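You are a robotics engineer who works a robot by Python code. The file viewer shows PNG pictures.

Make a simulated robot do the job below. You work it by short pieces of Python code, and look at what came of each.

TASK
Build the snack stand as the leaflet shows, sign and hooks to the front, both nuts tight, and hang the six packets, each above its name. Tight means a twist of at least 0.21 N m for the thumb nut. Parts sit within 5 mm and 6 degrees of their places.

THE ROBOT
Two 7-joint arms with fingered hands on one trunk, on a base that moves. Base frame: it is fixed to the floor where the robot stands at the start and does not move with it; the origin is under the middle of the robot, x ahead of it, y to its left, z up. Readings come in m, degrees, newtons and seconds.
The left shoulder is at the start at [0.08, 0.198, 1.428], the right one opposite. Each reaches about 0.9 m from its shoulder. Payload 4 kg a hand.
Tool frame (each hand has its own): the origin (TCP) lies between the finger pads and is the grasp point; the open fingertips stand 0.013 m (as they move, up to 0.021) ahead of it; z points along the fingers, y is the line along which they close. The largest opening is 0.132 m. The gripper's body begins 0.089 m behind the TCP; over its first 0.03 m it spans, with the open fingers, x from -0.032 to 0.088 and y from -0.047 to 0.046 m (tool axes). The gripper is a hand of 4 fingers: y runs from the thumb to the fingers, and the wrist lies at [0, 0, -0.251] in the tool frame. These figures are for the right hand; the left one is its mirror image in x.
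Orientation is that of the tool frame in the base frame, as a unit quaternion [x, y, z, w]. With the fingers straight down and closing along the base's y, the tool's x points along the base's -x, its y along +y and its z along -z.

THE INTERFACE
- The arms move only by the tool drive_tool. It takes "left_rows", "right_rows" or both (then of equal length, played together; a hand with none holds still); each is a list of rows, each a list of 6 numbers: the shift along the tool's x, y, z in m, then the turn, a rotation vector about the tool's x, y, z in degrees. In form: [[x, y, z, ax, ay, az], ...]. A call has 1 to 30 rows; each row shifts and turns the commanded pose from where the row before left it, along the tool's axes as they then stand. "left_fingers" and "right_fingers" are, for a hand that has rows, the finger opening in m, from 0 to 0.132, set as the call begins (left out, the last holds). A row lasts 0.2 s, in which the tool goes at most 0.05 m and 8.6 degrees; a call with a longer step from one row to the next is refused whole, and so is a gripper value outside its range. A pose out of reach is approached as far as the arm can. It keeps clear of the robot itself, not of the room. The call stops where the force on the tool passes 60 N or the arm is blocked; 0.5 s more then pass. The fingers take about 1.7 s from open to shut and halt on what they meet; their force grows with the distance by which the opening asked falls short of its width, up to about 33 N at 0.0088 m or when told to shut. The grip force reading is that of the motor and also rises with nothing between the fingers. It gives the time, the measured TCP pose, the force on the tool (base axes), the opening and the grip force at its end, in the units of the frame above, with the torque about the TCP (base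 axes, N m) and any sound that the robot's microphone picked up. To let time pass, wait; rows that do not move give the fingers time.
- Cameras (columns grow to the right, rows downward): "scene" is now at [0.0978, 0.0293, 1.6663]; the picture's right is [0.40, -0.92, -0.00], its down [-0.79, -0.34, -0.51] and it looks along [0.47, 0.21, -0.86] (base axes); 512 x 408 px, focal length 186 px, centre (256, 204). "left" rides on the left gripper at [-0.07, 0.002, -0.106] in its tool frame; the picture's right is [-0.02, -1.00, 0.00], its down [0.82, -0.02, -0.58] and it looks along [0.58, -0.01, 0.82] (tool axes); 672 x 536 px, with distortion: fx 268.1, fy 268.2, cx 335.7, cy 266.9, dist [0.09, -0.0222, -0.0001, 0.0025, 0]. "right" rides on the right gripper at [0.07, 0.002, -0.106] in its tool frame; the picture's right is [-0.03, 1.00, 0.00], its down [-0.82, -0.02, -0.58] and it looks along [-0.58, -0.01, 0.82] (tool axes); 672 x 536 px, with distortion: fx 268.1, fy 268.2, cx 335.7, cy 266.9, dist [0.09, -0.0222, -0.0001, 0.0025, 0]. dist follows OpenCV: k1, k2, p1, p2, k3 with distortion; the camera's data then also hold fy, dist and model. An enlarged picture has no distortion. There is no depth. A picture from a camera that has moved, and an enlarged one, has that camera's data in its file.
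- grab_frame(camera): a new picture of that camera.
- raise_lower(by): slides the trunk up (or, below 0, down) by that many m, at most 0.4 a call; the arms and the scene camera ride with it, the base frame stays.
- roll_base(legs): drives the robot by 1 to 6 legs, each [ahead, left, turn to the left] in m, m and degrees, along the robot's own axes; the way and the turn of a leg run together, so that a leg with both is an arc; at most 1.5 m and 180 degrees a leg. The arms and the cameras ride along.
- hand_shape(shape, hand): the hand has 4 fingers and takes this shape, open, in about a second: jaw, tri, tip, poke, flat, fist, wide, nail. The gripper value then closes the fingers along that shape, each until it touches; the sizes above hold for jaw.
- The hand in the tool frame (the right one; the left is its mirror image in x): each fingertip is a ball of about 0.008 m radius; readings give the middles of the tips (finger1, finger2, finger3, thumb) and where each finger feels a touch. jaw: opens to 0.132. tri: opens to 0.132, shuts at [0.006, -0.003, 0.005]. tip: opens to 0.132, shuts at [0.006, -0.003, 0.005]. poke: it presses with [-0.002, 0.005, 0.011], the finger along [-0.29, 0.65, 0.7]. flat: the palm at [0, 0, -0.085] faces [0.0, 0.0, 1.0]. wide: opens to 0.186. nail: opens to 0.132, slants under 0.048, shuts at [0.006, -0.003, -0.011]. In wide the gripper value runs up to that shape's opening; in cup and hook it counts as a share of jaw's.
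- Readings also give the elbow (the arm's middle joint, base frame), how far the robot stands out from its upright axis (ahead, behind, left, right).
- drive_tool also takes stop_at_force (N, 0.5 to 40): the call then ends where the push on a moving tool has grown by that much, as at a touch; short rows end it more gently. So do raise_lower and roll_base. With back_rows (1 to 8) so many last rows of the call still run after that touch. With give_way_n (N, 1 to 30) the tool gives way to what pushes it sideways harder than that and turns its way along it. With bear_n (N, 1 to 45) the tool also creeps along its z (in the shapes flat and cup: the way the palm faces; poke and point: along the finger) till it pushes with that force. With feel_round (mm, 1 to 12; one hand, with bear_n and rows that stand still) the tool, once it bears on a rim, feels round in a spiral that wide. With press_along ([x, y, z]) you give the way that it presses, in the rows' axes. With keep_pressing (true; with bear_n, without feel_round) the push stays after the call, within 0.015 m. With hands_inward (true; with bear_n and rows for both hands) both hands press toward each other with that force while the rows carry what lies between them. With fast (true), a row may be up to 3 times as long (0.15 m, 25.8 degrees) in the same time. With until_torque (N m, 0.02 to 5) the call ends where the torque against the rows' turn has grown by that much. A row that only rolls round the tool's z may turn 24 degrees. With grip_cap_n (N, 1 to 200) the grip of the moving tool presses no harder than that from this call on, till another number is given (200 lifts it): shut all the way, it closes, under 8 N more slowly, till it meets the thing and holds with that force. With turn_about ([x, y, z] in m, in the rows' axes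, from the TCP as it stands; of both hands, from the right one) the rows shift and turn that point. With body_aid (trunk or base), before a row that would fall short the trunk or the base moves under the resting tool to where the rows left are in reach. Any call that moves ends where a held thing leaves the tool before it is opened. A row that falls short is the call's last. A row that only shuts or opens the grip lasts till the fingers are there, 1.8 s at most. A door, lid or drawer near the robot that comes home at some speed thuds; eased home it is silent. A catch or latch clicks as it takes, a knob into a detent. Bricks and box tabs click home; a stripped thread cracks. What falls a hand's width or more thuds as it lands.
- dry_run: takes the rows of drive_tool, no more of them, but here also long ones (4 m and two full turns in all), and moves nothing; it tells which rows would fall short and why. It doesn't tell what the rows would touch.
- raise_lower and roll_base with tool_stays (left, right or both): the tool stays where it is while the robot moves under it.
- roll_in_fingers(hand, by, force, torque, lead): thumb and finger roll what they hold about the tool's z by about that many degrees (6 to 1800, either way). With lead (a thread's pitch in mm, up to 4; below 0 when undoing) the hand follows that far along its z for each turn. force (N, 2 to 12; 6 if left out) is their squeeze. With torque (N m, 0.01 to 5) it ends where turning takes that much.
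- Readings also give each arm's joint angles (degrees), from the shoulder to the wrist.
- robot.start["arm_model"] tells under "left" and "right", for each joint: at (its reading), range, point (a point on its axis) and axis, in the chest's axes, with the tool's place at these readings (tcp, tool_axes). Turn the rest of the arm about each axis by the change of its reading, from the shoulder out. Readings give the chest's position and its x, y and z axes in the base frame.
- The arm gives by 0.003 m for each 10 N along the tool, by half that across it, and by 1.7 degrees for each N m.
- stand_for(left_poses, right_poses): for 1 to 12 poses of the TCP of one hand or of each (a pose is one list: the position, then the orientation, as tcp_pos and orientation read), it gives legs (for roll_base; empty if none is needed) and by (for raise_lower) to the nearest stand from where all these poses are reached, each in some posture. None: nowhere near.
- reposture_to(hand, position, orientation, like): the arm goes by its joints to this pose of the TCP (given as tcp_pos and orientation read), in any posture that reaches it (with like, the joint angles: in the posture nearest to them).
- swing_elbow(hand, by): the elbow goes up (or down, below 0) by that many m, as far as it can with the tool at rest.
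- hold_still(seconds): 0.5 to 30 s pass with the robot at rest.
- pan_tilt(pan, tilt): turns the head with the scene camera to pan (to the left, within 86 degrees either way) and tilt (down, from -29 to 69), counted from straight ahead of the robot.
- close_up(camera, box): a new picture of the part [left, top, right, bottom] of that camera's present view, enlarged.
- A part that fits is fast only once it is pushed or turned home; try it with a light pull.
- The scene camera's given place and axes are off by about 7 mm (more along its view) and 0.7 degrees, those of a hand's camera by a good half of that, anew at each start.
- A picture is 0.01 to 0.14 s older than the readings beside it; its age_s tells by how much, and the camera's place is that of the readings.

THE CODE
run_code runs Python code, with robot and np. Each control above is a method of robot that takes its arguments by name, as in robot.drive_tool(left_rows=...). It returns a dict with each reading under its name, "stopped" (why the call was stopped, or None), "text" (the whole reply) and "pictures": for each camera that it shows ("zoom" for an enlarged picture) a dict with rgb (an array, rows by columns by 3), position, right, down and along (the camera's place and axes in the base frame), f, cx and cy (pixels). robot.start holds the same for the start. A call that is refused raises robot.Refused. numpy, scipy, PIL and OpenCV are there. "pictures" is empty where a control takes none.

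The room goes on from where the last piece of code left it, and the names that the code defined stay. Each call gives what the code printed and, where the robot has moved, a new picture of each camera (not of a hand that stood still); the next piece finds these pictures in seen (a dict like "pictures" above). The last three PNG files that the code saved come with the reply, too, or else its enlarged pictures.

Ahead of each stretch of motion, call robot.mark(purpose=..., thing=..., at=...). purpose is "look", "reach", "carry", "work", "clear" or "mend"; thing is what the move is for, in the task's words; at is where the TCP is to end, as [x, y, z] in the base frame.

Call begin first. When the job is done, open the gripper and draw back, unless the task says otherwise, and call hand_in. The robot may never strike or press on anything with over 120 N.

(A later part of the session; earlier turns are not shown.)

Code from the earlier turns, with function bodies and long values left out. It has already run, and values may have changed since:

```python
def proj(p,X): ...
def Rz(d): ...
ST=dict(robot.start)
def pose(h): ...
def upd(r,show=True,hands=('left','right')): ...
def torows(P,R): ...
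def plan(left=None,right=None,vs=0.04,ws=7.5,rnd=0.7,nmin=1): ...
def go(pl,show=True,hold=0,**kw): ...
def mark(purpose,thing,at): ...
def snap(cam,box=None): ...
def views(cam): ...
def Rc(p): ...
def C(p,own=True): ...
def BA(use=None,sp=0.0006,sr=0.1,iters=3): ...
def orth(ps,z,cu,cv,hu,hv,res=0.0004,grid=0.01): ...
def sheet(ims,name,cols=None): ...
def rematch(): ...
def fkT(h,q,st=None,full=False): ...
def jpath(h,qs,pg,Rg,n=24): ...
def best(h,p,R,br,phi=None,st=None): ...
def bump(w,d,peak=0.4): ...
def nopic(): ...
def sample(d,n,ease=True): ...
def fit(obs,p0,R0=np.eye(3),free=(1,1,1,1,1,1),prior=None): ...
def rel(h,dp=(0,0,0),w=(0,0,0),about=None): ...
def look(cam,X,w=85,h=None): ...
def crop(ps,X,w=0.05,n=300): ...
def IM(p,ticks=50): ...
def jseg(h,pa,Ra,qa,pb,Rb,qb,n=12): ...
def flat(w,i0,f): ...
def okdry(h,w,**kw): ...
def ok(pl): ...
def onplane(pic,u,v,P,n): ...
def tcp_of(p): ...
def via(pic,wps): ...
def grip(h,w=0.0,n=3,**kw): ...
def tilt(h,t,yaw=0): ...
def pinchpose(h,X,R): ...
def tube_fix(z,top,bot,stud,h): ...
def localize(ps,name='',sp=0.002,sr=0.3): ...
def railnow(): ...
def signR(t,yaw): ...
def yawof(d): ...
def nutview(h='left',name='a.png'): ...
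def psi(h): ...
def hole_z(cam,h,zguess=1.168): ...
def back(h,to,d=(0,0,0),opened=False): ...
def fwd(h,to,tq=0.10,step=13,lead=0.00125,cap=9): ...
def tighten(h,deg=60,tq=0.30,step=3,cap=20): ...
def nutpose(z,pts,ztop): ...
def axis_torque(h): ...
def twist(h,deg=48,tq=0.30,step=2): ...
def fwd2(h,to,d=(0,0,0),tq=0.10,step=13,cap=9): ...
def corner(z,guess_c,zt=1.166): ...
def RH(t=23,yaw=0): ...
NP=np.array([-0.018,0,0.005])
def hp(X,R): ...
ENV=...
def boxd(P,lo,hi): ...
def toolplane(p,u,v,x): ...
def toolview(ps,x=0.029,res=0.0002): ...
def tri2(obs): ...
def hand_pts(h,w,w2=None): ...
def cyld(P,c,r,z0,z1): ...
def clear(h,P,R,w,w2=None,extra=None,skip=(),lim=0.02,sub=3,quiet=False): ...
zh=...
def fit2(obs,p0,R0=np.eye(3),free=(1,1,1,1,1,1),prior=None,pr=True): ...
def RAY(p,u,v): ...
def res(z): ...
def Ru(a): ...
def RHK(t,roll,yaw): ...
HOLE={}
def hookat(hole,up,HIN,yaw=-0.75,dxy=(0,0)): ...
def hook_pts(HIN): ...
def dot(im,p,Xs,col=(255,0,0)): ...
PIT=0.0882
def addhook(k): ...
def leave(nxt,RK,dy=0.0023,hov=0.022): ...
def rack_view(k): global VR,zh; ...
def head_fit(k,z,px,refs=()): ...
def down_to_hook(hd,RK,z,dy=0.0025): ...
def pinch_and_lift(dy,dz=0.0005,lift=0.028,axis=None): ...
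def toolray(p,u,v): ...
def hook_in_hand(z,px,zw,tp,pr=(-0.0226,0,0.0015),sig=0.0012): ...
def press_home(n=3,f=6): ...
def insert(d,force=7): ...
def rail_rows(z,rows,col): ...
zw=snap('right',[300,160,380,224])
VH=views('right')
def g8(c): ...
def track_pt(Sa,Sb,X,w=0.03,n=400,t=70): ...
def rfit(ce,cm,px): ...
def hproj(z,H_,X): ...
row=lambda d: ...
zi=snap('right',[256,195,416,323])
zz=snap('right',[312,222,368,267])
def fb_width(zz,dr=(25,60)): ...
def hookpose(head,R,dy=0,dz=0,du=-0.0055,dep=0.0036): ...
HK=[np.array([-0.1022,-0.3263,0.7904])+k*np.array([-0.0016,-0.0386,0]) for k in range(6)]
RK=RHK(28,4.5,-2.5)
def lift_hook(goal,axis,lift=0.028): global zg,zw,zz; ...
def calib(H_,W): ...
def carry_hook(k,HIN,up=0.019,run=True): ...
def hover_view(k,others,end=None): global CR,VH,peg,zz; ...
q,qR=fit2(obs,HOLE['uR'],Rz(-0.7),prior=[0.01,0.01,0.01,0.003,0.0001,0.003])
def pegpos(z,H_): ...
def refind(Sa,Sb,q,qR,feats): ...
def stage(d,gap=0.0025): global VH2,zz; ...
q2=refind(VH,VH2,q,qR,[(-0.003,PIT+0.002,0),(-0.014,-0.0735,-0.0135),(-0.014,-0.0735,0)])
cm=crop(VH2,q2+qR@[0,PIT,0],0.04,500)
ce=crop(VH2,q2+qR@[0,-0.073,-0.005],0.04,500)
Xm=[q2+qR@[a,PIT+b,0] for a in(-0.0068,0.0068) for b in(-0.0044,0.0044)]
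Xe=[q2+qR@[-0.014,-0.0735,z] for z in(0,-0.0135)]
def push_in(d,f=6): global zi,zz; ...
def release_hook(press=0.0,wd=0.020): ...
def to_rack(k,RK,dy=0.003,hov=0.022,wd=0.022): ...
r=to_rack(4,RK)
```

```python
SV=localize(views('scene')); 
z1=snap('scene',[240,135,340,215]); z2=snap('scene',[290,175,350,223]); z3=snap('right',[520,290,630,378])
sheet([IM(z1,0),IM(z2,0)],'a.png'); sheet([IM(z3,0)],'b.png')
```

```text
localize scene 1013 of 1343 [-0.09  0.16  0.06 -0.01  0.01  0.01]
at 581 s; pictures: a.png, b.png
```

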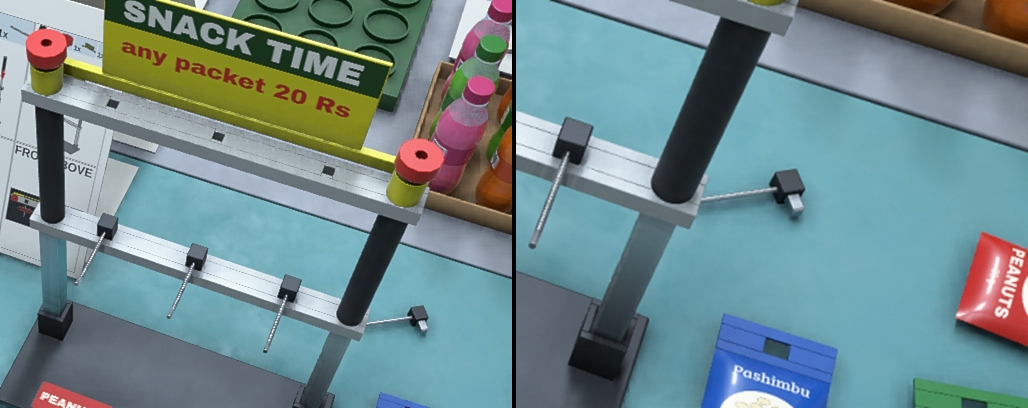

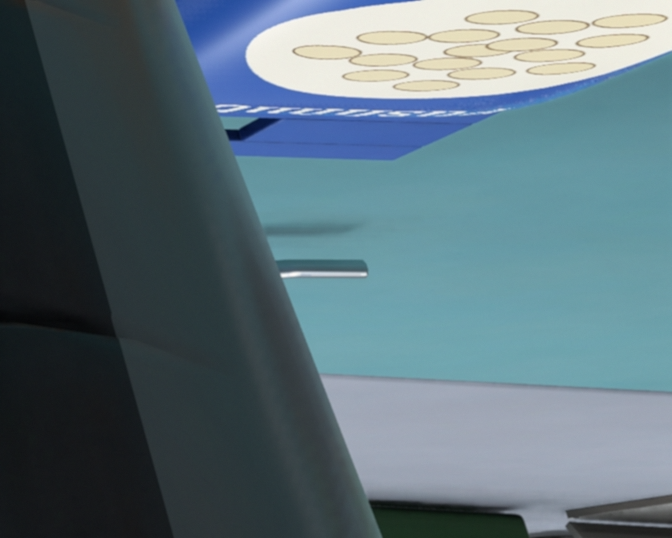

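```python
ENV.pop('headuR'); ENV.pop('wireuR')
c,hd=head_fit(4,zh,[(266,333),(385,338),(273,390),(382,394),(276,228),(390,232)])
zg=down_to_hook(hd,RK,zh,dy=0.0035)
```

```text
head [-0.1087 -0.4835  0.7904] picture offset [ 0.2  0.1 -0.8] max res 0.8
t 582.4 stopped: None stand [-0.618 -0.151 -0.113  1.418]
  right [-0.1329 -0.4794  0.782 ] x [-0.882 -0.004 -0.472] z [ 0.47  -0.088 -0.878] F [1.6 1.2 2. ] M [-0.02 -0.01  0.03] w 0.0217 gf 0.1 q [ 20 -21  38  60  21 -56 -98] elb [-0.521 -0.355  1.109]
  extra {'right_touch': [[0.0232, 0.0174, 0.0131], None, [-0.0163, -0.032, 0.001], None], "right joints allow a turn about the tool's z of": [270.0, -70.0]}
at 582 s; pictures: scene, right, a.png
```

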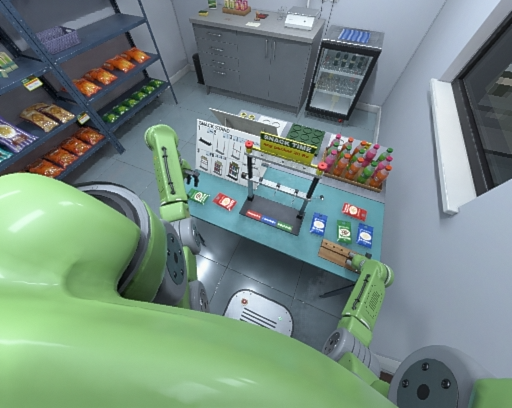

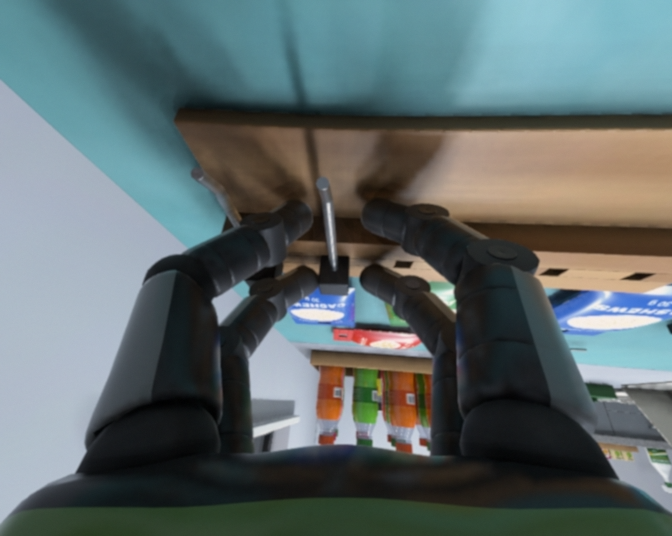

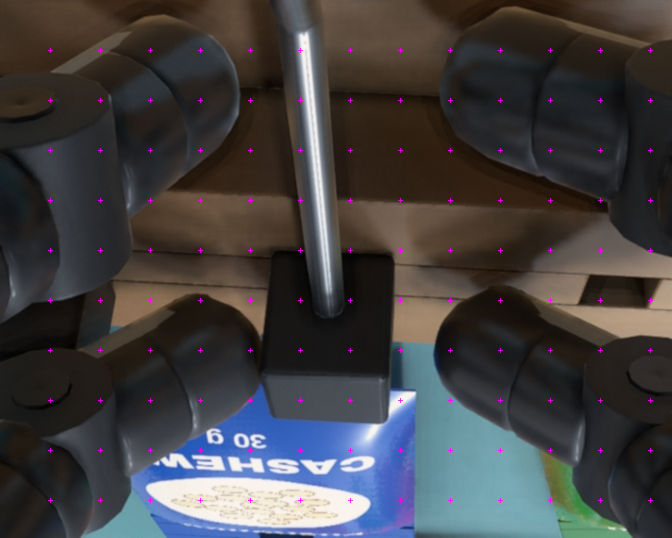

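```python
r=pinch_and_lift(-0.0027,0.0003)
if r: lift_hook(hookpose(HOLE['uM']+[0,0,0.017],RH(26,-0.75))[0],Rz(-2.5)@Ru(-3)@np.array([-0.02,0,1]))
```

```text
t 584.1 stopped: None stand [-0.618 -0.151 -0.118  1.418]
  right [-0.1326 -0.4814  0.7815] x [-0.883 -0.004 -0.47 ] z [ 0.468 -0.088 -0.879] F [ 0.6  1.1 -0.3] M [0.01 0.02 0.03] w 0.0105 gf 12.4 q [ 21 -21  38  60  22 -56 -98] elb [-0.523 -0.359  1.109]
  extra {'left_mean force': [0.24, -0.01, 0.1], 'right_mean force': [0.58, 0.85, 1.24], 'right_touch': [None, [-0.0183, 0.0077, 0.0048], [-0.0178, -0.0092, 0.0044], None], "right joints allow a turn about the tool's z of": [270.0, -70.0]}
t 585.9 stopped: None stand [-0.618 -0.151 -0.118  1.418]
  right [-0.134  -0.4804  0.8112] x [-0.883 -0.004 -0.47 ] z [ 0.468 -0.088 -0.879] F [-0.6  0.3 -0.7] M [-0.01 -0.02 -0.01] w 0.0109 gf 15.2 q [ 21 -25  42  64  23 -62 -96] elb [-0.526 -0.354  1.114]
  extra {'right_touch': [None, [-0.0178, 0.0079, 0.0053], [-0.019, -0.0078, 0.0041], None], "right joints allow a turn about the tool's z of": [270.0, -80.0]}
at 586 s; pictures: scene, right, a.png, b.png
```

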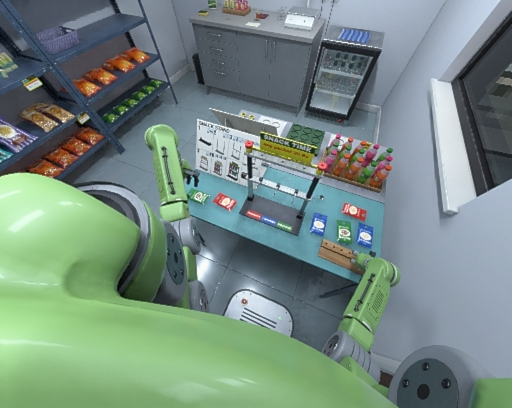

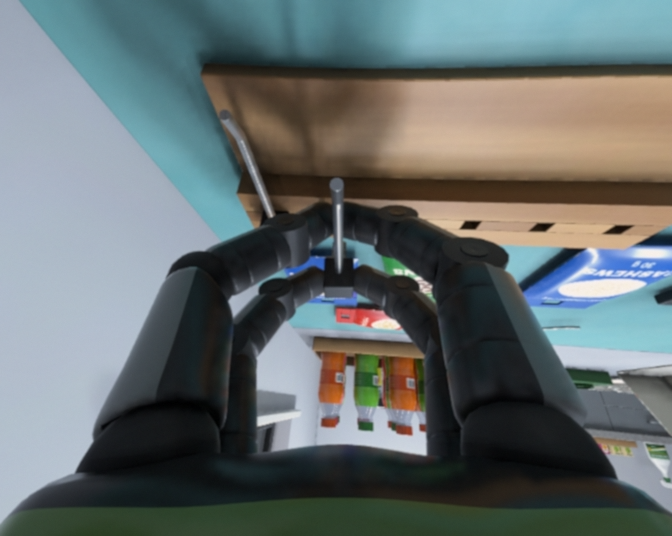

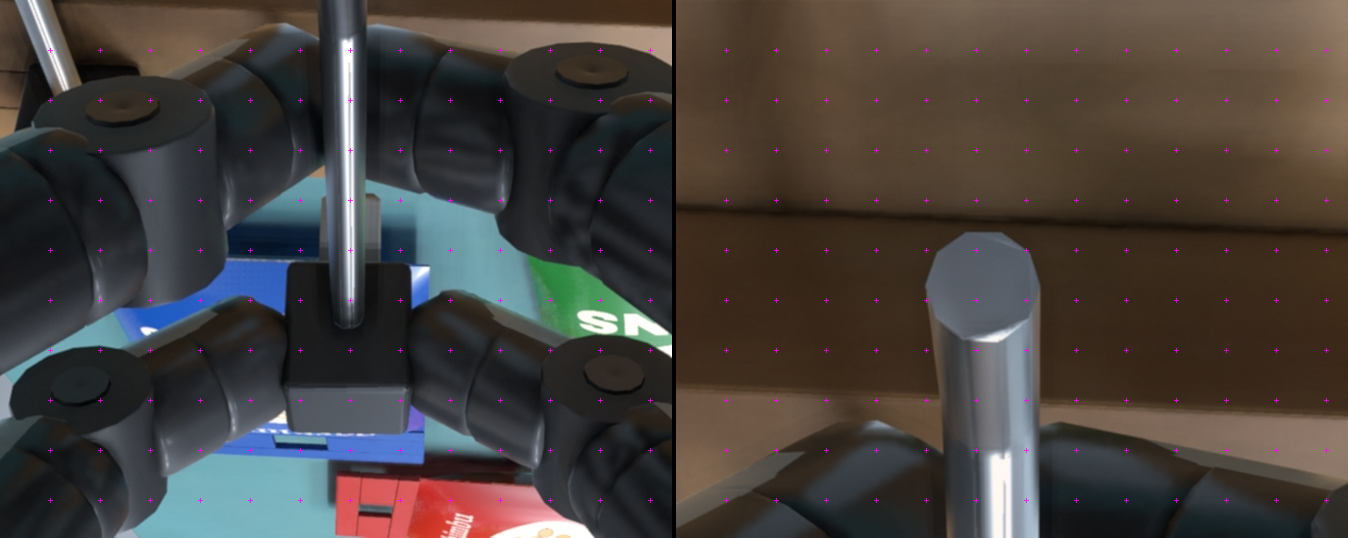

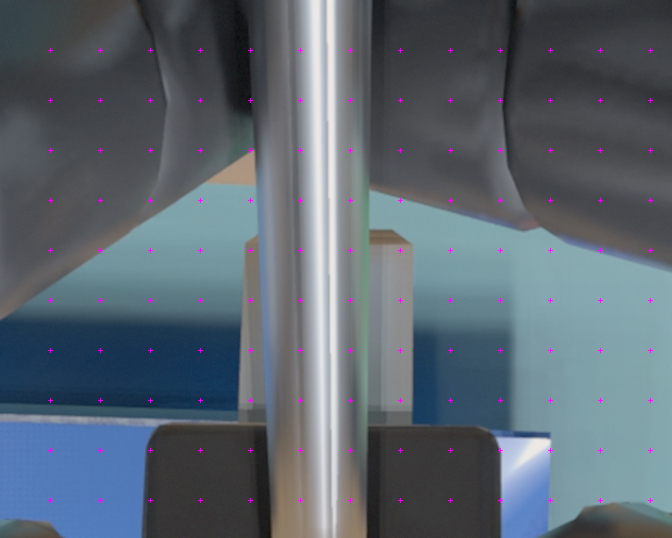

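```python
HIN=calib(hook_in_hand(zg,[(285,386),(410,387),(289,431),(407,433),(288,264),(412,265)],zw,(307,286),pr=(-0.0225,0,0.0015)),356.5)
def pegcheck(zz,HIN,cols):
    c=proj(C(zz),np.array([pegpos(zz,HIN)+tcp_of(zz)[1]@HIN[1]@[-0.004,b,0] for b in(-0.004,0.004)])); dy=(np.mean(cols)-c[:,0].mean())/21.2e3; print('peg cols',np.round(c).tolist(),'dy',round(dy*1000,2)); return (HIN[0]+[0,dy,0],HIN[1])
HIN=pegcheck(zz,HIN,(245,413))
r=carry_hook('uM',HIN,up=0.018)
if r: hover_view('uM',['uL','uR'],[1])
```

```text
in hand [-0.0234 -0.0005  0.0014] rot [-1.6  0.6  1.3] hand for upright [ -1.9 -26.6   0.9]
calibrated [-0.0226 -0.0005  0.0005]
peg cols [[247.0, 228.0], [415.0, 230.0]] dy -0.09
  clearance: urail 6mm@18.0 [-11   0  24]; sign 7mm@18.0 [-19   0   8]
right ok, least margin 19 at 14 end q [ -40   27   45   49   25 -125  -13] phi [-12, -8, -4, 0, 8, 12, 16, 20, 24, 28, 32, 36, 36, 36, 32, 28, 24, 24]
t 591.0 stopped: None stand [-0.616 -0.15  -0.118  1.422]
  right [-0.0193 -0.0215  1.1509] x [-0.895 -0.004 -0.447] z [ 0.446 -0.036 -0.894] F [-0.1 -0.3 -0.5] M [-0.01  0.02  0.01] w 0.0113 gf 15.4 q [ -40   22   60   32   20 -116  -16] elb [-0.364 -0.201  1.282]
  extra {'left_mean force': [-0.04, -0.09, -0.12], 'right_mean force': [-0.04, 0.24, -0.1], 'right_touch': [None, [-0.0181, 0.0079, 0.005], [-0.0187, -0.0086, 0.0036], None], "right joints allow a turn about the tool's z of": [190.0, -160.0]}
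localize right 197 of 234 [ 0.17  0.27 -0.08  0.06 -0.09 -0.03]
peg shoulder [ 0.0014 -0.0218  1.131 ] hole [-0.0014 -0.0205  1.125 ]
uM [[204, 211], [295, 212], [208, 286], [293, 286]]
uL [[239, 210], [317, 216], [185, 283], [261, 287]]
uR [[183, 216], [260, 211], [241, 287], [316, 283]]
end 1 [[357, 221], [309, 106]]
at 591 s; pictures: scene, right, z.png, a.png
```

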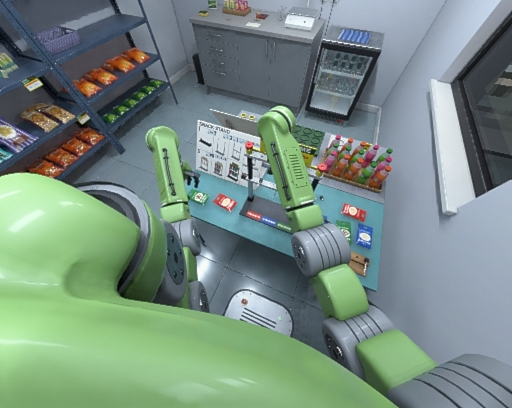

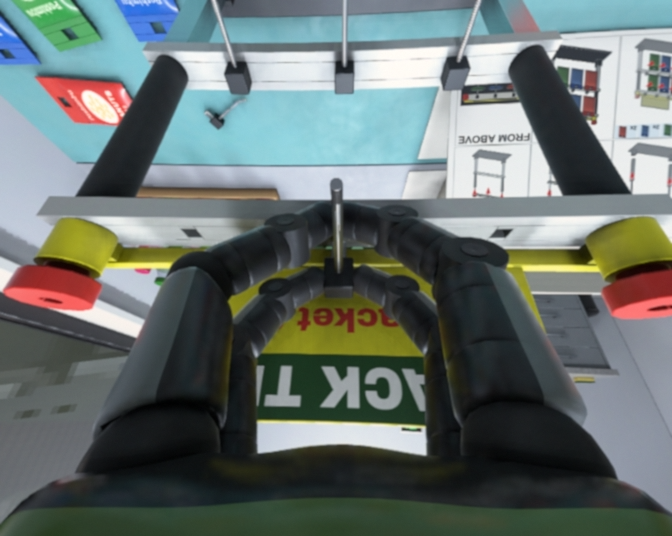

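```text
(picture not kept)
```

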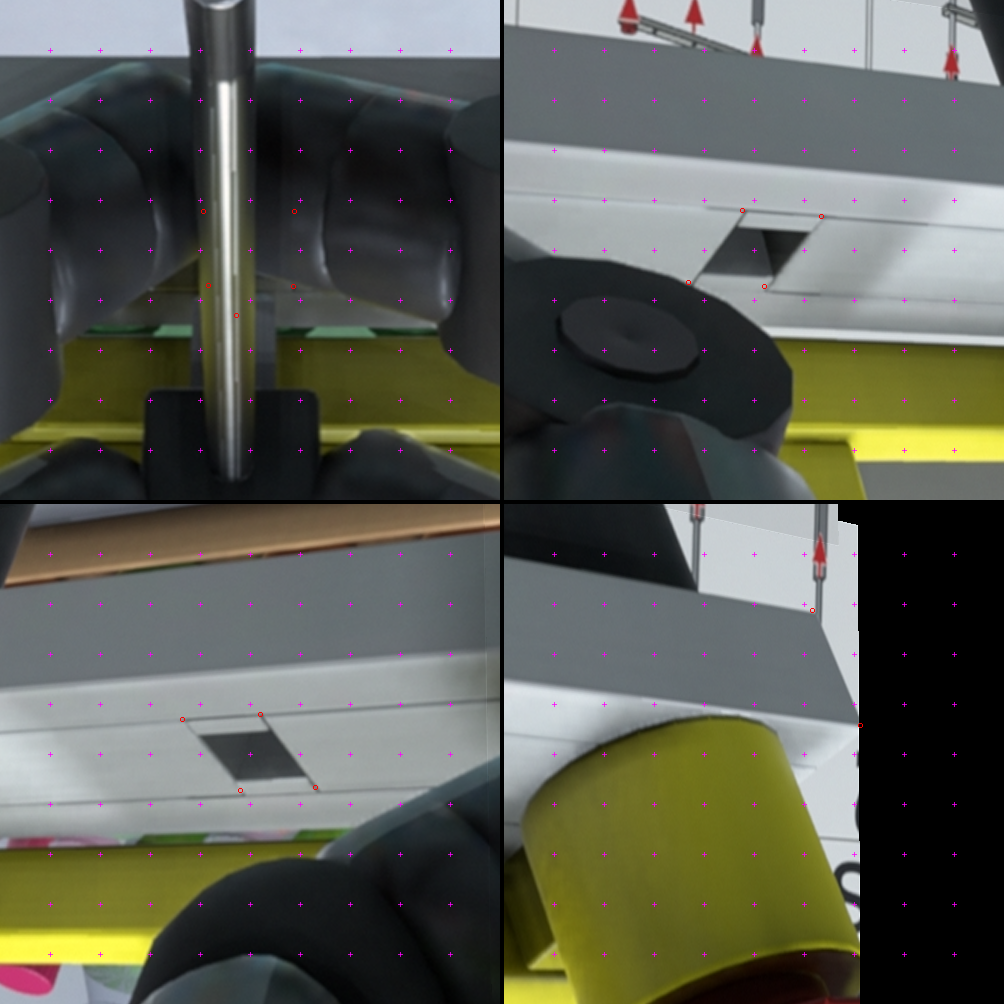

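```python
V18=VH; cl=CR['uL']; cr=CR['uR']; G_=0.0068
obs=[(cl,240,211,(-G_,PIT-0.0044,0)),(cl,319,217,(-G_,PIT+0.0044,0)),(cl,261,291,(G_,PIT+0.0044,0)),(cr,185,216,(-G_,-PIT-0.0044,0)),(cr,262,211,(-G_,-PIT+0.0044,0)),(cr,244,291,(G_,-PIT-0.0044,0)),(cr,319,287,(G_,-PIT+0.0044,0))]
q,qR=fit2(obs,HOLE['uM'],Rz(-0.7),prior=[0.01,0.01,0.01,0.003,0.0001,0.003])
d=q-pegpos(VH[0],HIN); print(d); stage(d,0.0032)
q2=refind(VH,VH2,q,qR,[(-0.003,PIT+0.002,0),(0,-PIT,0)]); d=q2-pegpos(VH2[0],HIN); print('hole-peg',np.round(d*1000,2))
print(np.round(proj(C(zz),np.array([q2+qR@[0.0068,b,0] for b in(-0.0044,0.0044)]+[pegpos(zz,HIN)+[-0.004,b,0] for b in(-0.004,0.004)]))))
```

```text
fit [-0.0009 -0.0204  1.1249] rot [ 0.03  0.   -0.7 ] res mm [0.08 0.03 0.11 0.09 0.04 0.1  0.05]
[-0.0023  0.0014 -0.0061]
t 591.7 stopped: None stand [-0.616 -0.149 -0.118  1.422]
  right [-0.0209 -0.0178  1.1466] x [-0.895 -0.004 -0.447] z [ 0.446 -0.036 -0.894] F [ 0.5  0.2 -0.1] M [-0.01  0.01  0.04] w 0.0113 gf 16.5 q [ -40   22   60   33   20 -116  -16] elb [-0.362 -0.2    1.283]
  extra {'left_mean force': [-0.45, -0.04, -0.26], 'right_mean force': [0.08, -0.26, -0.26], 'right_touch': [None, [-0.0173, 0.0082, 0.0057], [-0.0198, -0.0075, 0.0044], None], "right joints allow a turn about the tool's z of": [190.0, -160.0]}
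  scores [1.   0.99] res [0.07 0.07] shift [-0.1  0.2 -0.7]
hole-peg [ 0.03 -0.57 -3.07]
[[236. 296.]
 [408. 297.]
 [243. 229.]
 [411. 229.]]
at 592 s; pictures: scene, right, a.png
```

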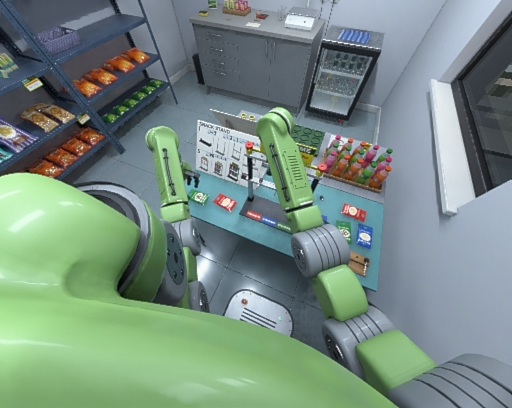

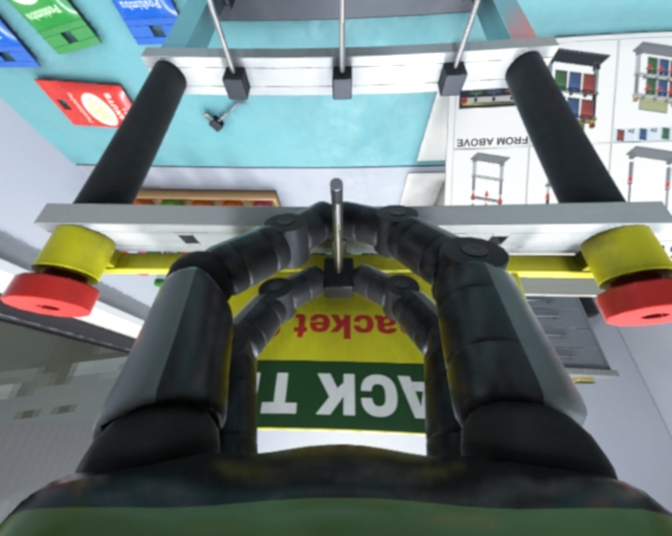

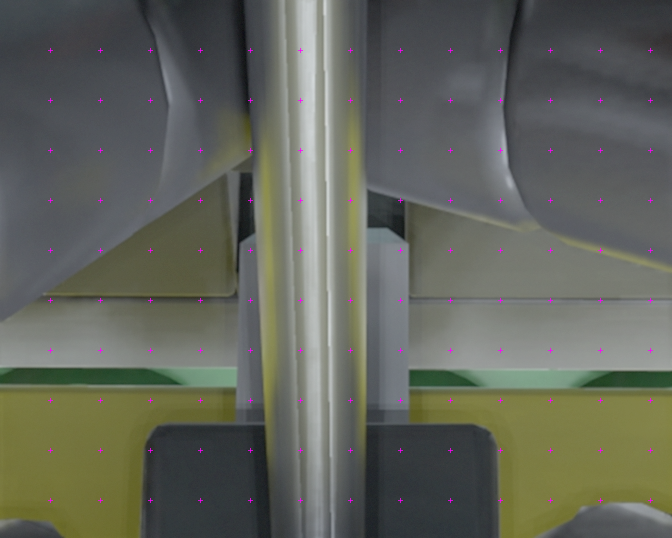

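```python
r=push_in([-0.0002,-0.0004,-0.0031])
```

```text
t 594.4 stopped: stopped in row 11 (right hand): the force on the tool changed by as much as was asked; the commanded pose now lies on the row's line, as far along as the tool got stand [-0.616 -0.149 -0.118  1.422]
  right [-0.0213 -0.0206  1.1324] x [-0.891 -0.006 -0.454] z [ 0.454 -0.034 -0.89 ] F [1.1 2.1 1.6] M [-0.01  0.01 -0.02] w 0.0113 gf 16.2 q [ -40   20   60   34   19 -114  -17] elb [-0.363 -0.204  1.27 ]
  extra {'right_touch': [None, [-0.0179, 0.0083, 0.005], [-0.019, -0.0085, 0.0035], None], "right joints allow a turn about the tool's z of": [190.0, -160.0], 'stopped in row 11 (right hand)': "the force on the tool changed by as much as was asked; the commanded pose now lies on the row's line, as far along as the tool got"}
sank 0.0142 expected 0.0161
at 594 s; pictures: scene, right, a.png
```

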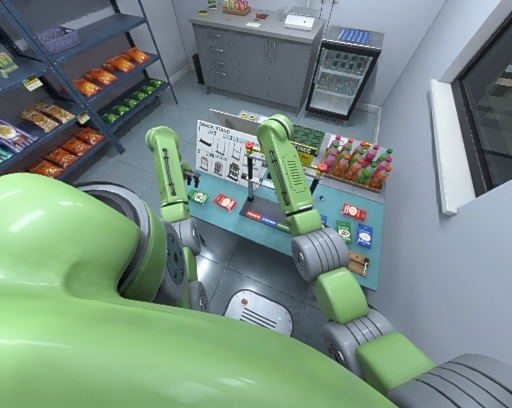

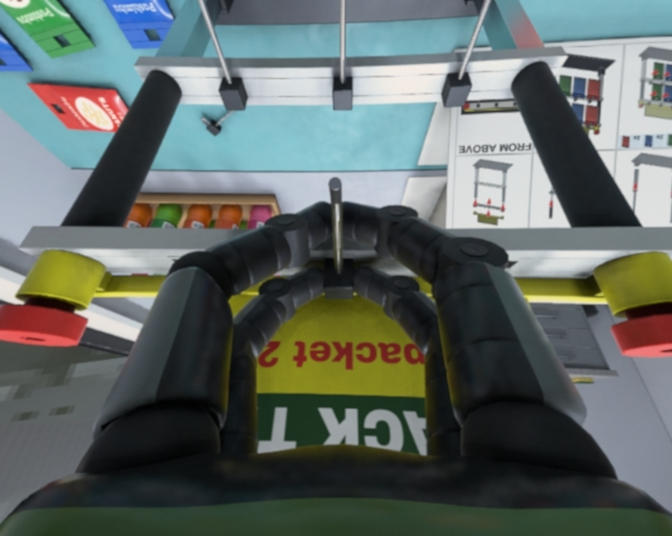

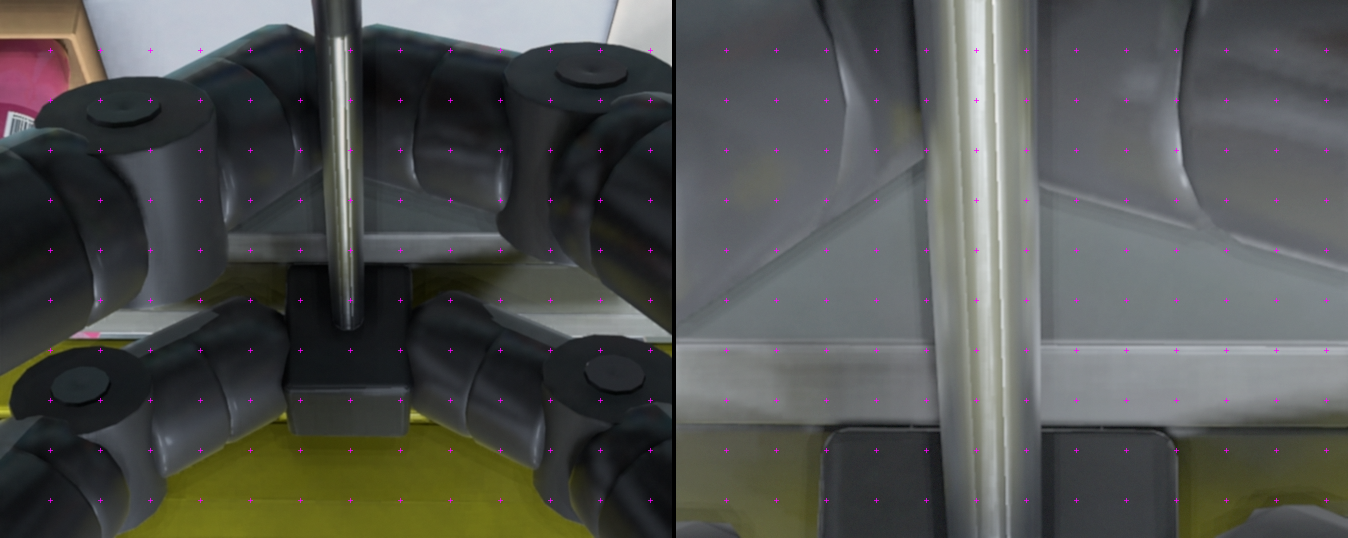

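```python
mark('clear','hook',pose('right')[0]+[-0.03,0,0.04])
r=grip('right',0.028,2); print(ST['right_fingertips'])
zi=snap('right',[256,175,416,303]); sheet([IM(zi)],'a.png')
```

```text
t 595.5 stopped: None stand [-0.616 -0.15  -0.124  1.423]
  right [-0.0213 -0.0223  1.1321] x [-0.895 -0.006 -0.446] z [ 0.446 -0.036 -0.894] F [ 0.8 -0.4  2.7] M [-0.   -0.06 -0.01] w 0.0296 gf 0.1 q [ -40   20   60   33   19 -114  -17] elb [-0.364 -0.204  1.273]
  extra {'left_mean force': [0.02, -0.06, 0.09], 'right_mean force': [0.4, 0.43, 1.78], 'right_touch': [None, [-0.0141, 0.0215, 0.0144], None, None], "right joints allow a turn about the tool's z of": [190.0, -160.0]}
[[0.0179, 0.0214, 0.0047], [-0.0183, 0.0228, 0.0055], [-0.018, -0.0222, 0.0055], [0.0177, -0.0223, 0.0043]]
at 596 s; pictures: scene, right, a.png
```

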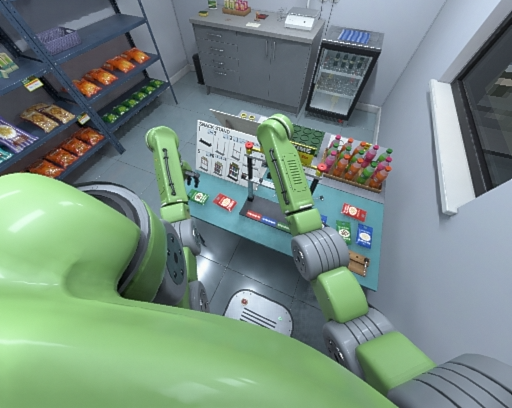

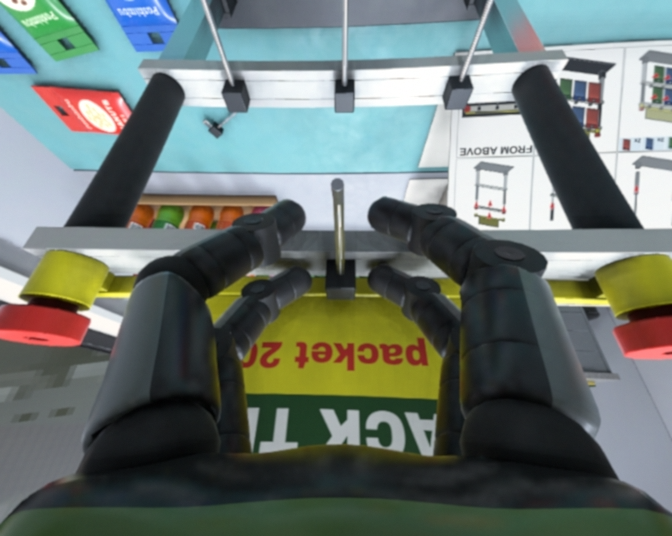

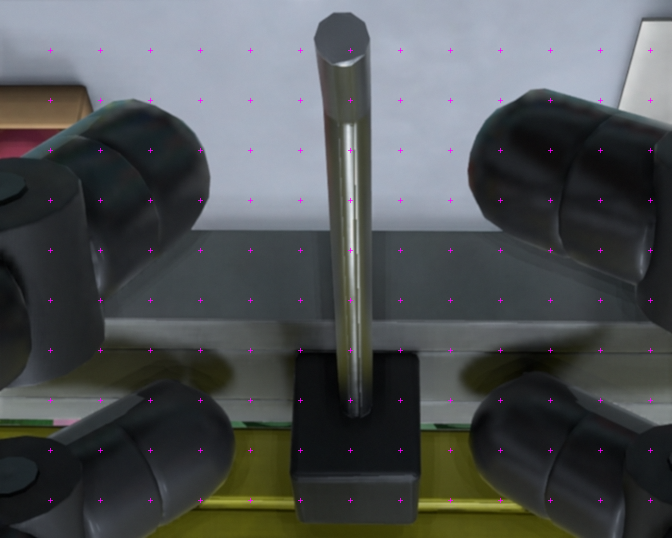

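```python
addhook('uM')
def rise_off(wd):
    p_,R_=pose('right'); w=[(p_+[-0.003,0,0.012],R_),(p_+[-0.032,0,0.042],R_)]
    pl=plan(right=w,vs=0.02,rnd=0.4); clear('right',*pl['right'],wd,lim=0.008); return go(pl)
r=rise_off(0.028)
RK=RHK(29,-3.5,-2.5)
r=to_rack(5,RK,dy=0.0,wd=0.028)
if r: rack_view(5)
```

```text
clearance: urail 3mm@0.0 [-18  22   5]; headuM 4mm@0.0 [-18  22   5]
t 596.9 stopped: None stand [-0.616 -0.149 -0.118  1.422]
  right [-0.0537 -0.0217  1.1747] x [-0.897 -0.008 -0.442] z [ 0.442 -0.037 -0.896] F [-0.2 -0.2  0.2] M [ 0.03  0.   -0.03] w 0.0285 gf 0.1 q [ -42   16   69   34   24 -124  -11] elb [-0.38  -0.204  1.284]
  extra {"right joints allow a turn about the tool's z of": [180.0, -170.0]}
  clearance: 
t 601.6 stopped: None stand [-0.617 -0.151 -0.118  1.42 ]
  right [-0.1303 -0.5204  0.8005] x [-0.871  0.066 -0.486] z [ 0.489  0.032 -0.872] F [-0.2  0.   0.2] M [ 0.01 -0.01  0.03] w 0.0285 gf 0.1 q [  32  -16   37   58   38  -66 -109] elb [-0.498 -0.371  1.114]
  extra {'left_mean force': [0.12, -0.03, 0.22], 'right_mean force': [0.11, -0.32, -0.38], "right joints allow a turn about the tool's z of": [290.0, -60.0]}
[[291, 347], [412, 338], [298, 401], [409, 392], [283, 238], [399, 229]]
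at 602 s; pictures: scene, right, a.png
```

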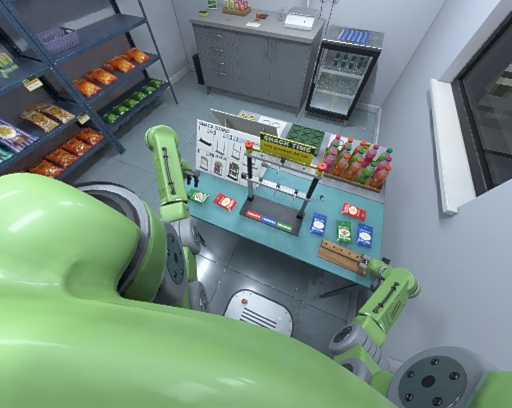

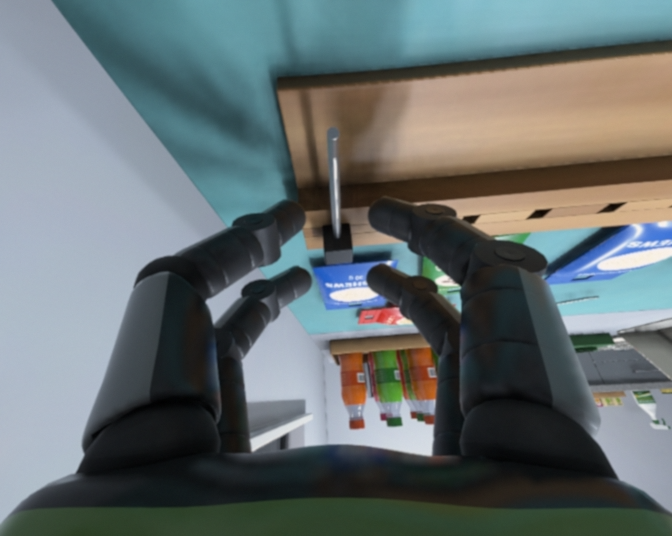

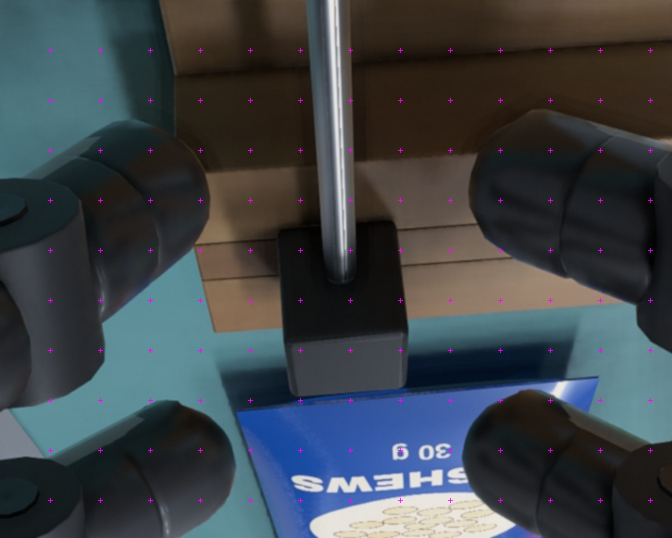

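```python
c,hd=head_fit(5,zh,[(285,339),(407,331),(291,396),(405,388),(278,230),(396,222)])
zg=down_to_hook(hd,RK,zh,dy=0.0)
```

```text
head [-0.1105 -0.522   0.7904] picture offset [0.9 0.1 0.3] max res 0.9
t 603.1 stopped: None stand [-0.617 -0.151 -0.118  1.42 ]
  right [-0.1346 -0.5186  0.7812] x [-0.871  0.066 -0.486] z [ 0.489  0.032 -0.872] F [-0.7  1.2  0.4] M [-0.02 -0.04  0.03] w 0.0285 gf 0.1 q [  32  -15   34   56   38  -62 -112] elb [-0.501 -0.375  1.113]
  extra {"right joints allow a turn about the tool's z of": [300.0, -60.0]}
at 603 s; pictures: scene, right, a.png
```

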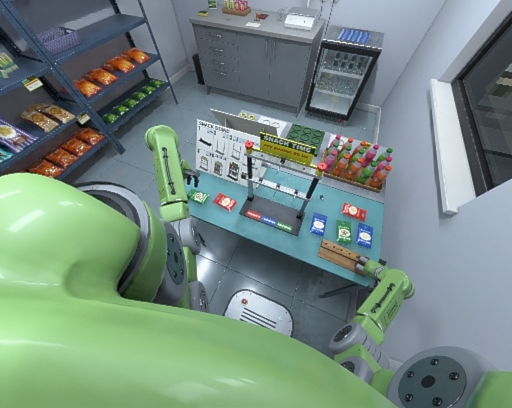

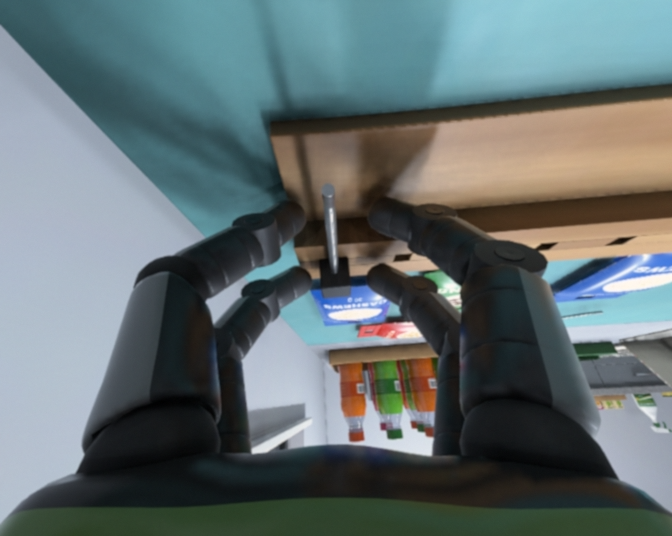

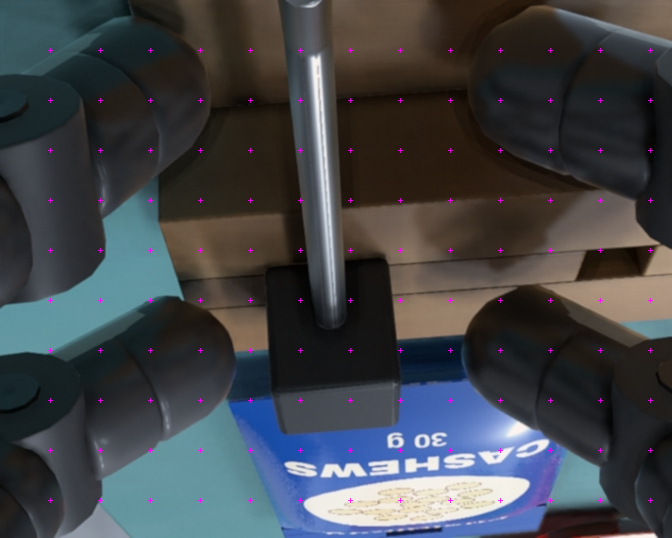

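```python
r=pinch_and_lift(-0.0017,0.0009)
if r: lift_hook(hookpose(HOLE['uL']+[0,0,0.017],RH(27,-0.75))[0],Rz(-2.5)@Ru(2)@np.array([-0.02,0,1]))
```

```text
t 604.7 stopped: None stand [-0.617 -0.151 -0.118  1.42 ]
  right [-0.1335 -0.5205  0.7814] x [-0.871  0.067 -0.486] z [ 0.489  0.032 -0.872] F [-0.1  0.3 -0.1] M [-0.01 -0.02 -0.05] w 0.0107 gf 14.7 q [  32  -15   34   56   38  -62 -112] elb [-0.501 -0.374  1.112]
  extra {'left_mean force': [-0.05, -0.14, 0.1], 'right_mean force': [-0.22, 0.17, -0.26], 'right_touch': [None, [-0.0177, 0.0101, 0.0046], [-0.0196, -0.0061, 0.0044], None], "right joints allow a turn about the tool's z of": [300.0, -60.0]}
t 606.3 stopped: None stand [-0.617 -0.151 -0.118  1.42 ]
  right [-0.1352 -0.5219  0.808 ] x [-0.872  0.071 -0.484] z [ 0.487  0.029 -0.873] F [-0.6 -0.6 -2.2] M [-0.08  0.07 -0.03] w 0.011 gf 15.2 q [  32  -18   38   60   38  -68 -108] elb [-0.505 -0.37   1.117]
  extra {'right_touch': [None, [-0.0185, 0.0099, 0.0052], [-0.0191, -0.0062, 0.0035], None], "right joints allow a turn about the tool's z of": [290.0, -60.0]}
at 606 s; pictures: scene, right, a.png, b.png
```

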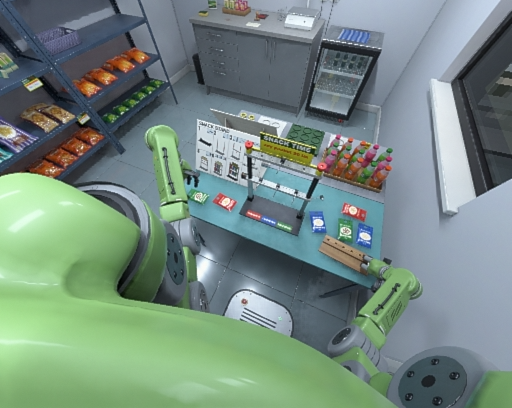

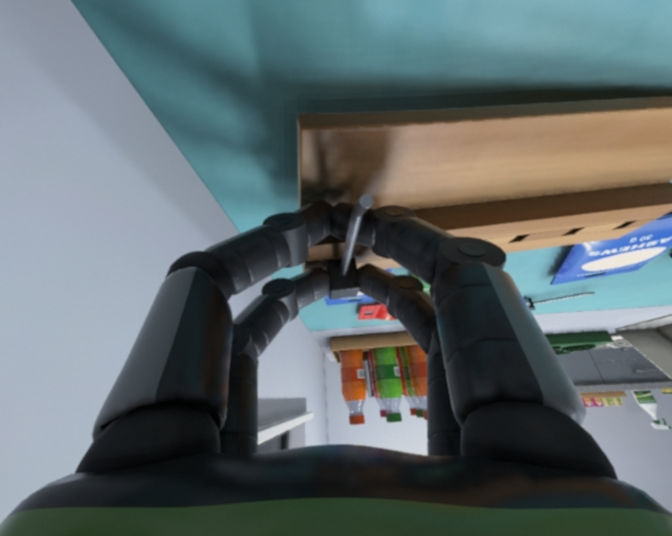

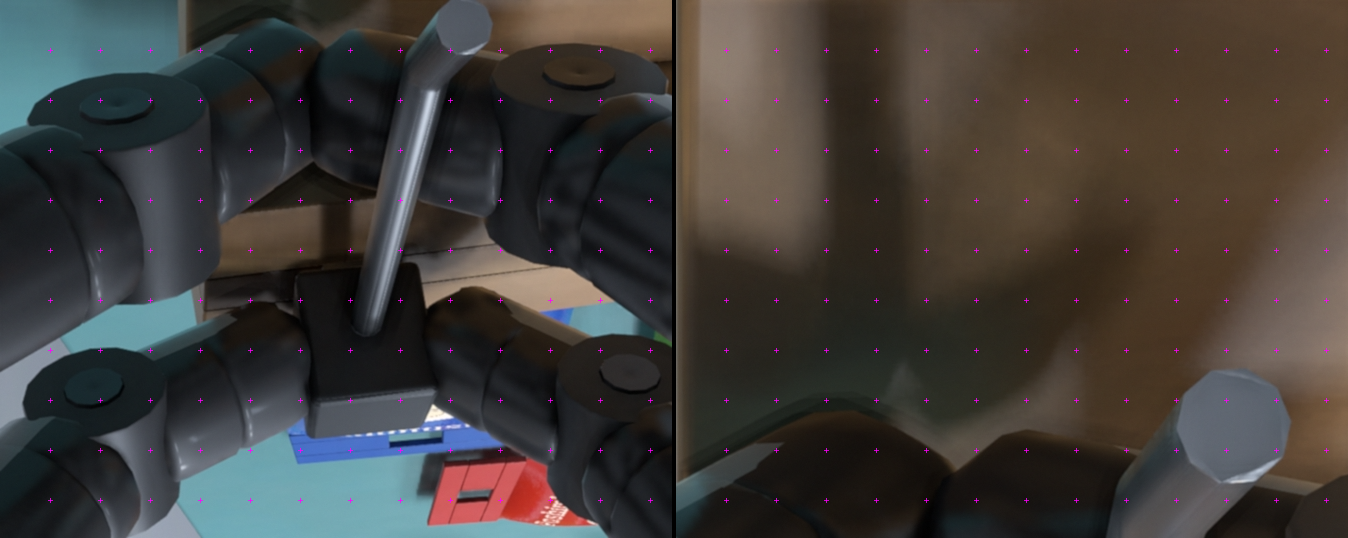

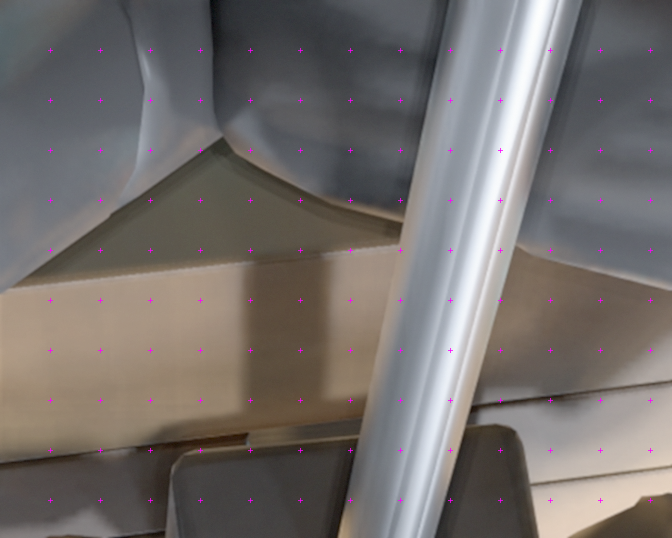

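```python
SV2=localize(views('scene')); nopic()
sheet([orth(SV,0.757,-0.04,-0.42,0.17,0.18,0.0005),orth(SV2,0.757,-0.04,-0.42,0.17,0.18,0.0005)],'a.png')
```

```text
localize scene 784 of 1214 [-0.02  0.25 -0.   -0.    0.01  0.01]
at 606 s; pictures: z.png, a.png
```

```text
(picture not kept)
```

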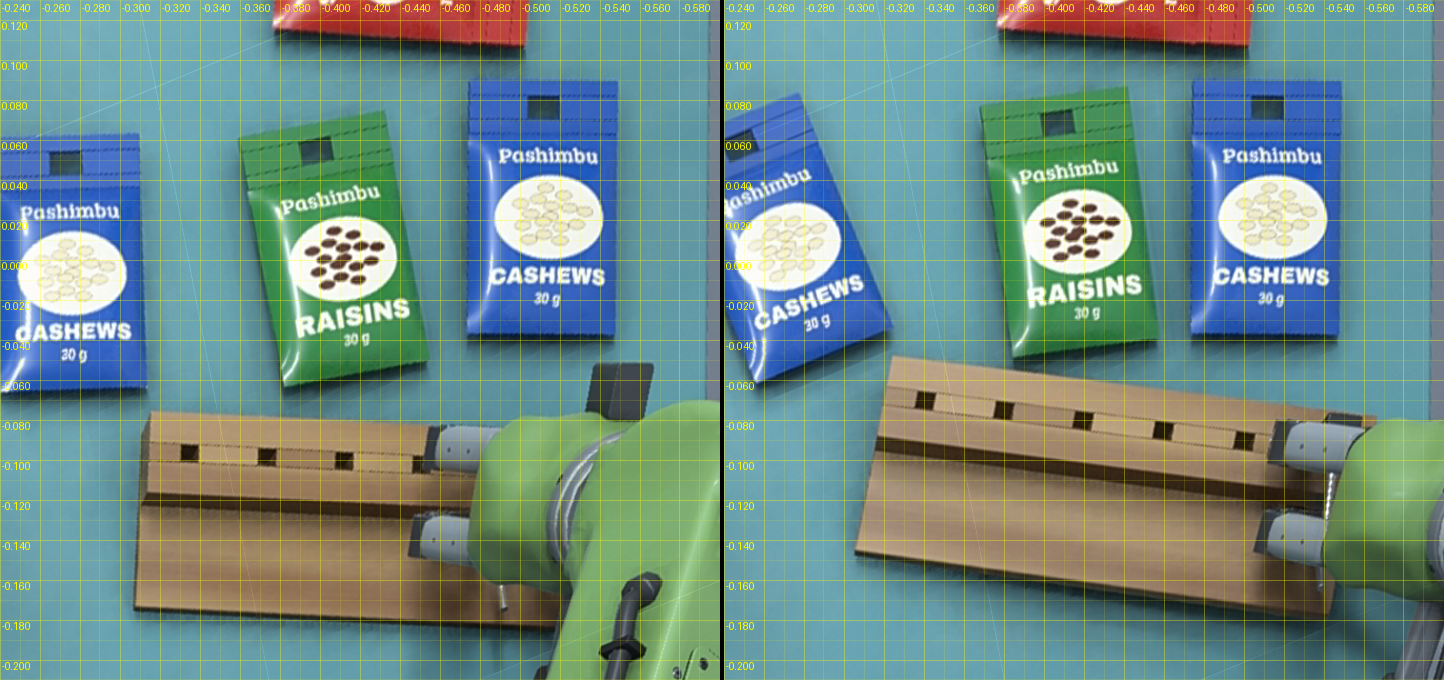

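```python
p_,R_=pose('right'); pin=p_+R_@NP
mark('mend','hook',p_-[0,0,0.027])
R1=RHK(29,-0.5,-4.5); R2=RHK(29,0.5,-6)
w=[hp(pin+[0.0003,0.0003,-0.013],R1),hp(pin+[0.0006,0.0006,-0.0265],R2)]
r=go(plan(right=w,vs=0.005,ws=2),hold=2,stop_at_force=5)
zg=snap('right',[256,195,416,323]); sheet([IM(zg)],'a.png')
SV2=localize(views('scene')); nopic(); sheet([orth(SV2,0.757,-0.04,-0.42,0.17,0.18,0.0005)],'b.png')
```

```text
t 608.1 stopped: stopped in row 6 (right hand): the force on the tool changed by as much as was asked; the commanded pose now lies on the row's line, as far along as the tool got stand [-0.617 -0.151 -0.118  1.419]
  right [-0.1338 -0.5195  0.7912] x [-0.87   0.08  -0.487] z [ 0.485 -0.039 -0.874] F [-0.5 -0.8  0.2] M [-0.04 -0.01 -0.01] w 0.0114 gf 15.7 q [  30  -18   36   60   32  -60 -105] elb [-0.51  -0.366  1.112]
  extra {'right_touch': [None, [-0.0176, 0.0101, 0.0055], [-0.0185, -0.0058, 0.0031], None], "right joints allow a turn about the tool's z of": [290.0, -70.0], 'stopped in row 6 (right hand)': "the force on the tool changed by as much as was asked; the commanded pose now lies on the row's line, as far along as the tool got"}
localize scene 771 of 1197 [-0.28  0.32 -0.02 -0.    0.02  0.01]
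at 608 s; pictures: scene, right, a.png, z.png, b.png
```

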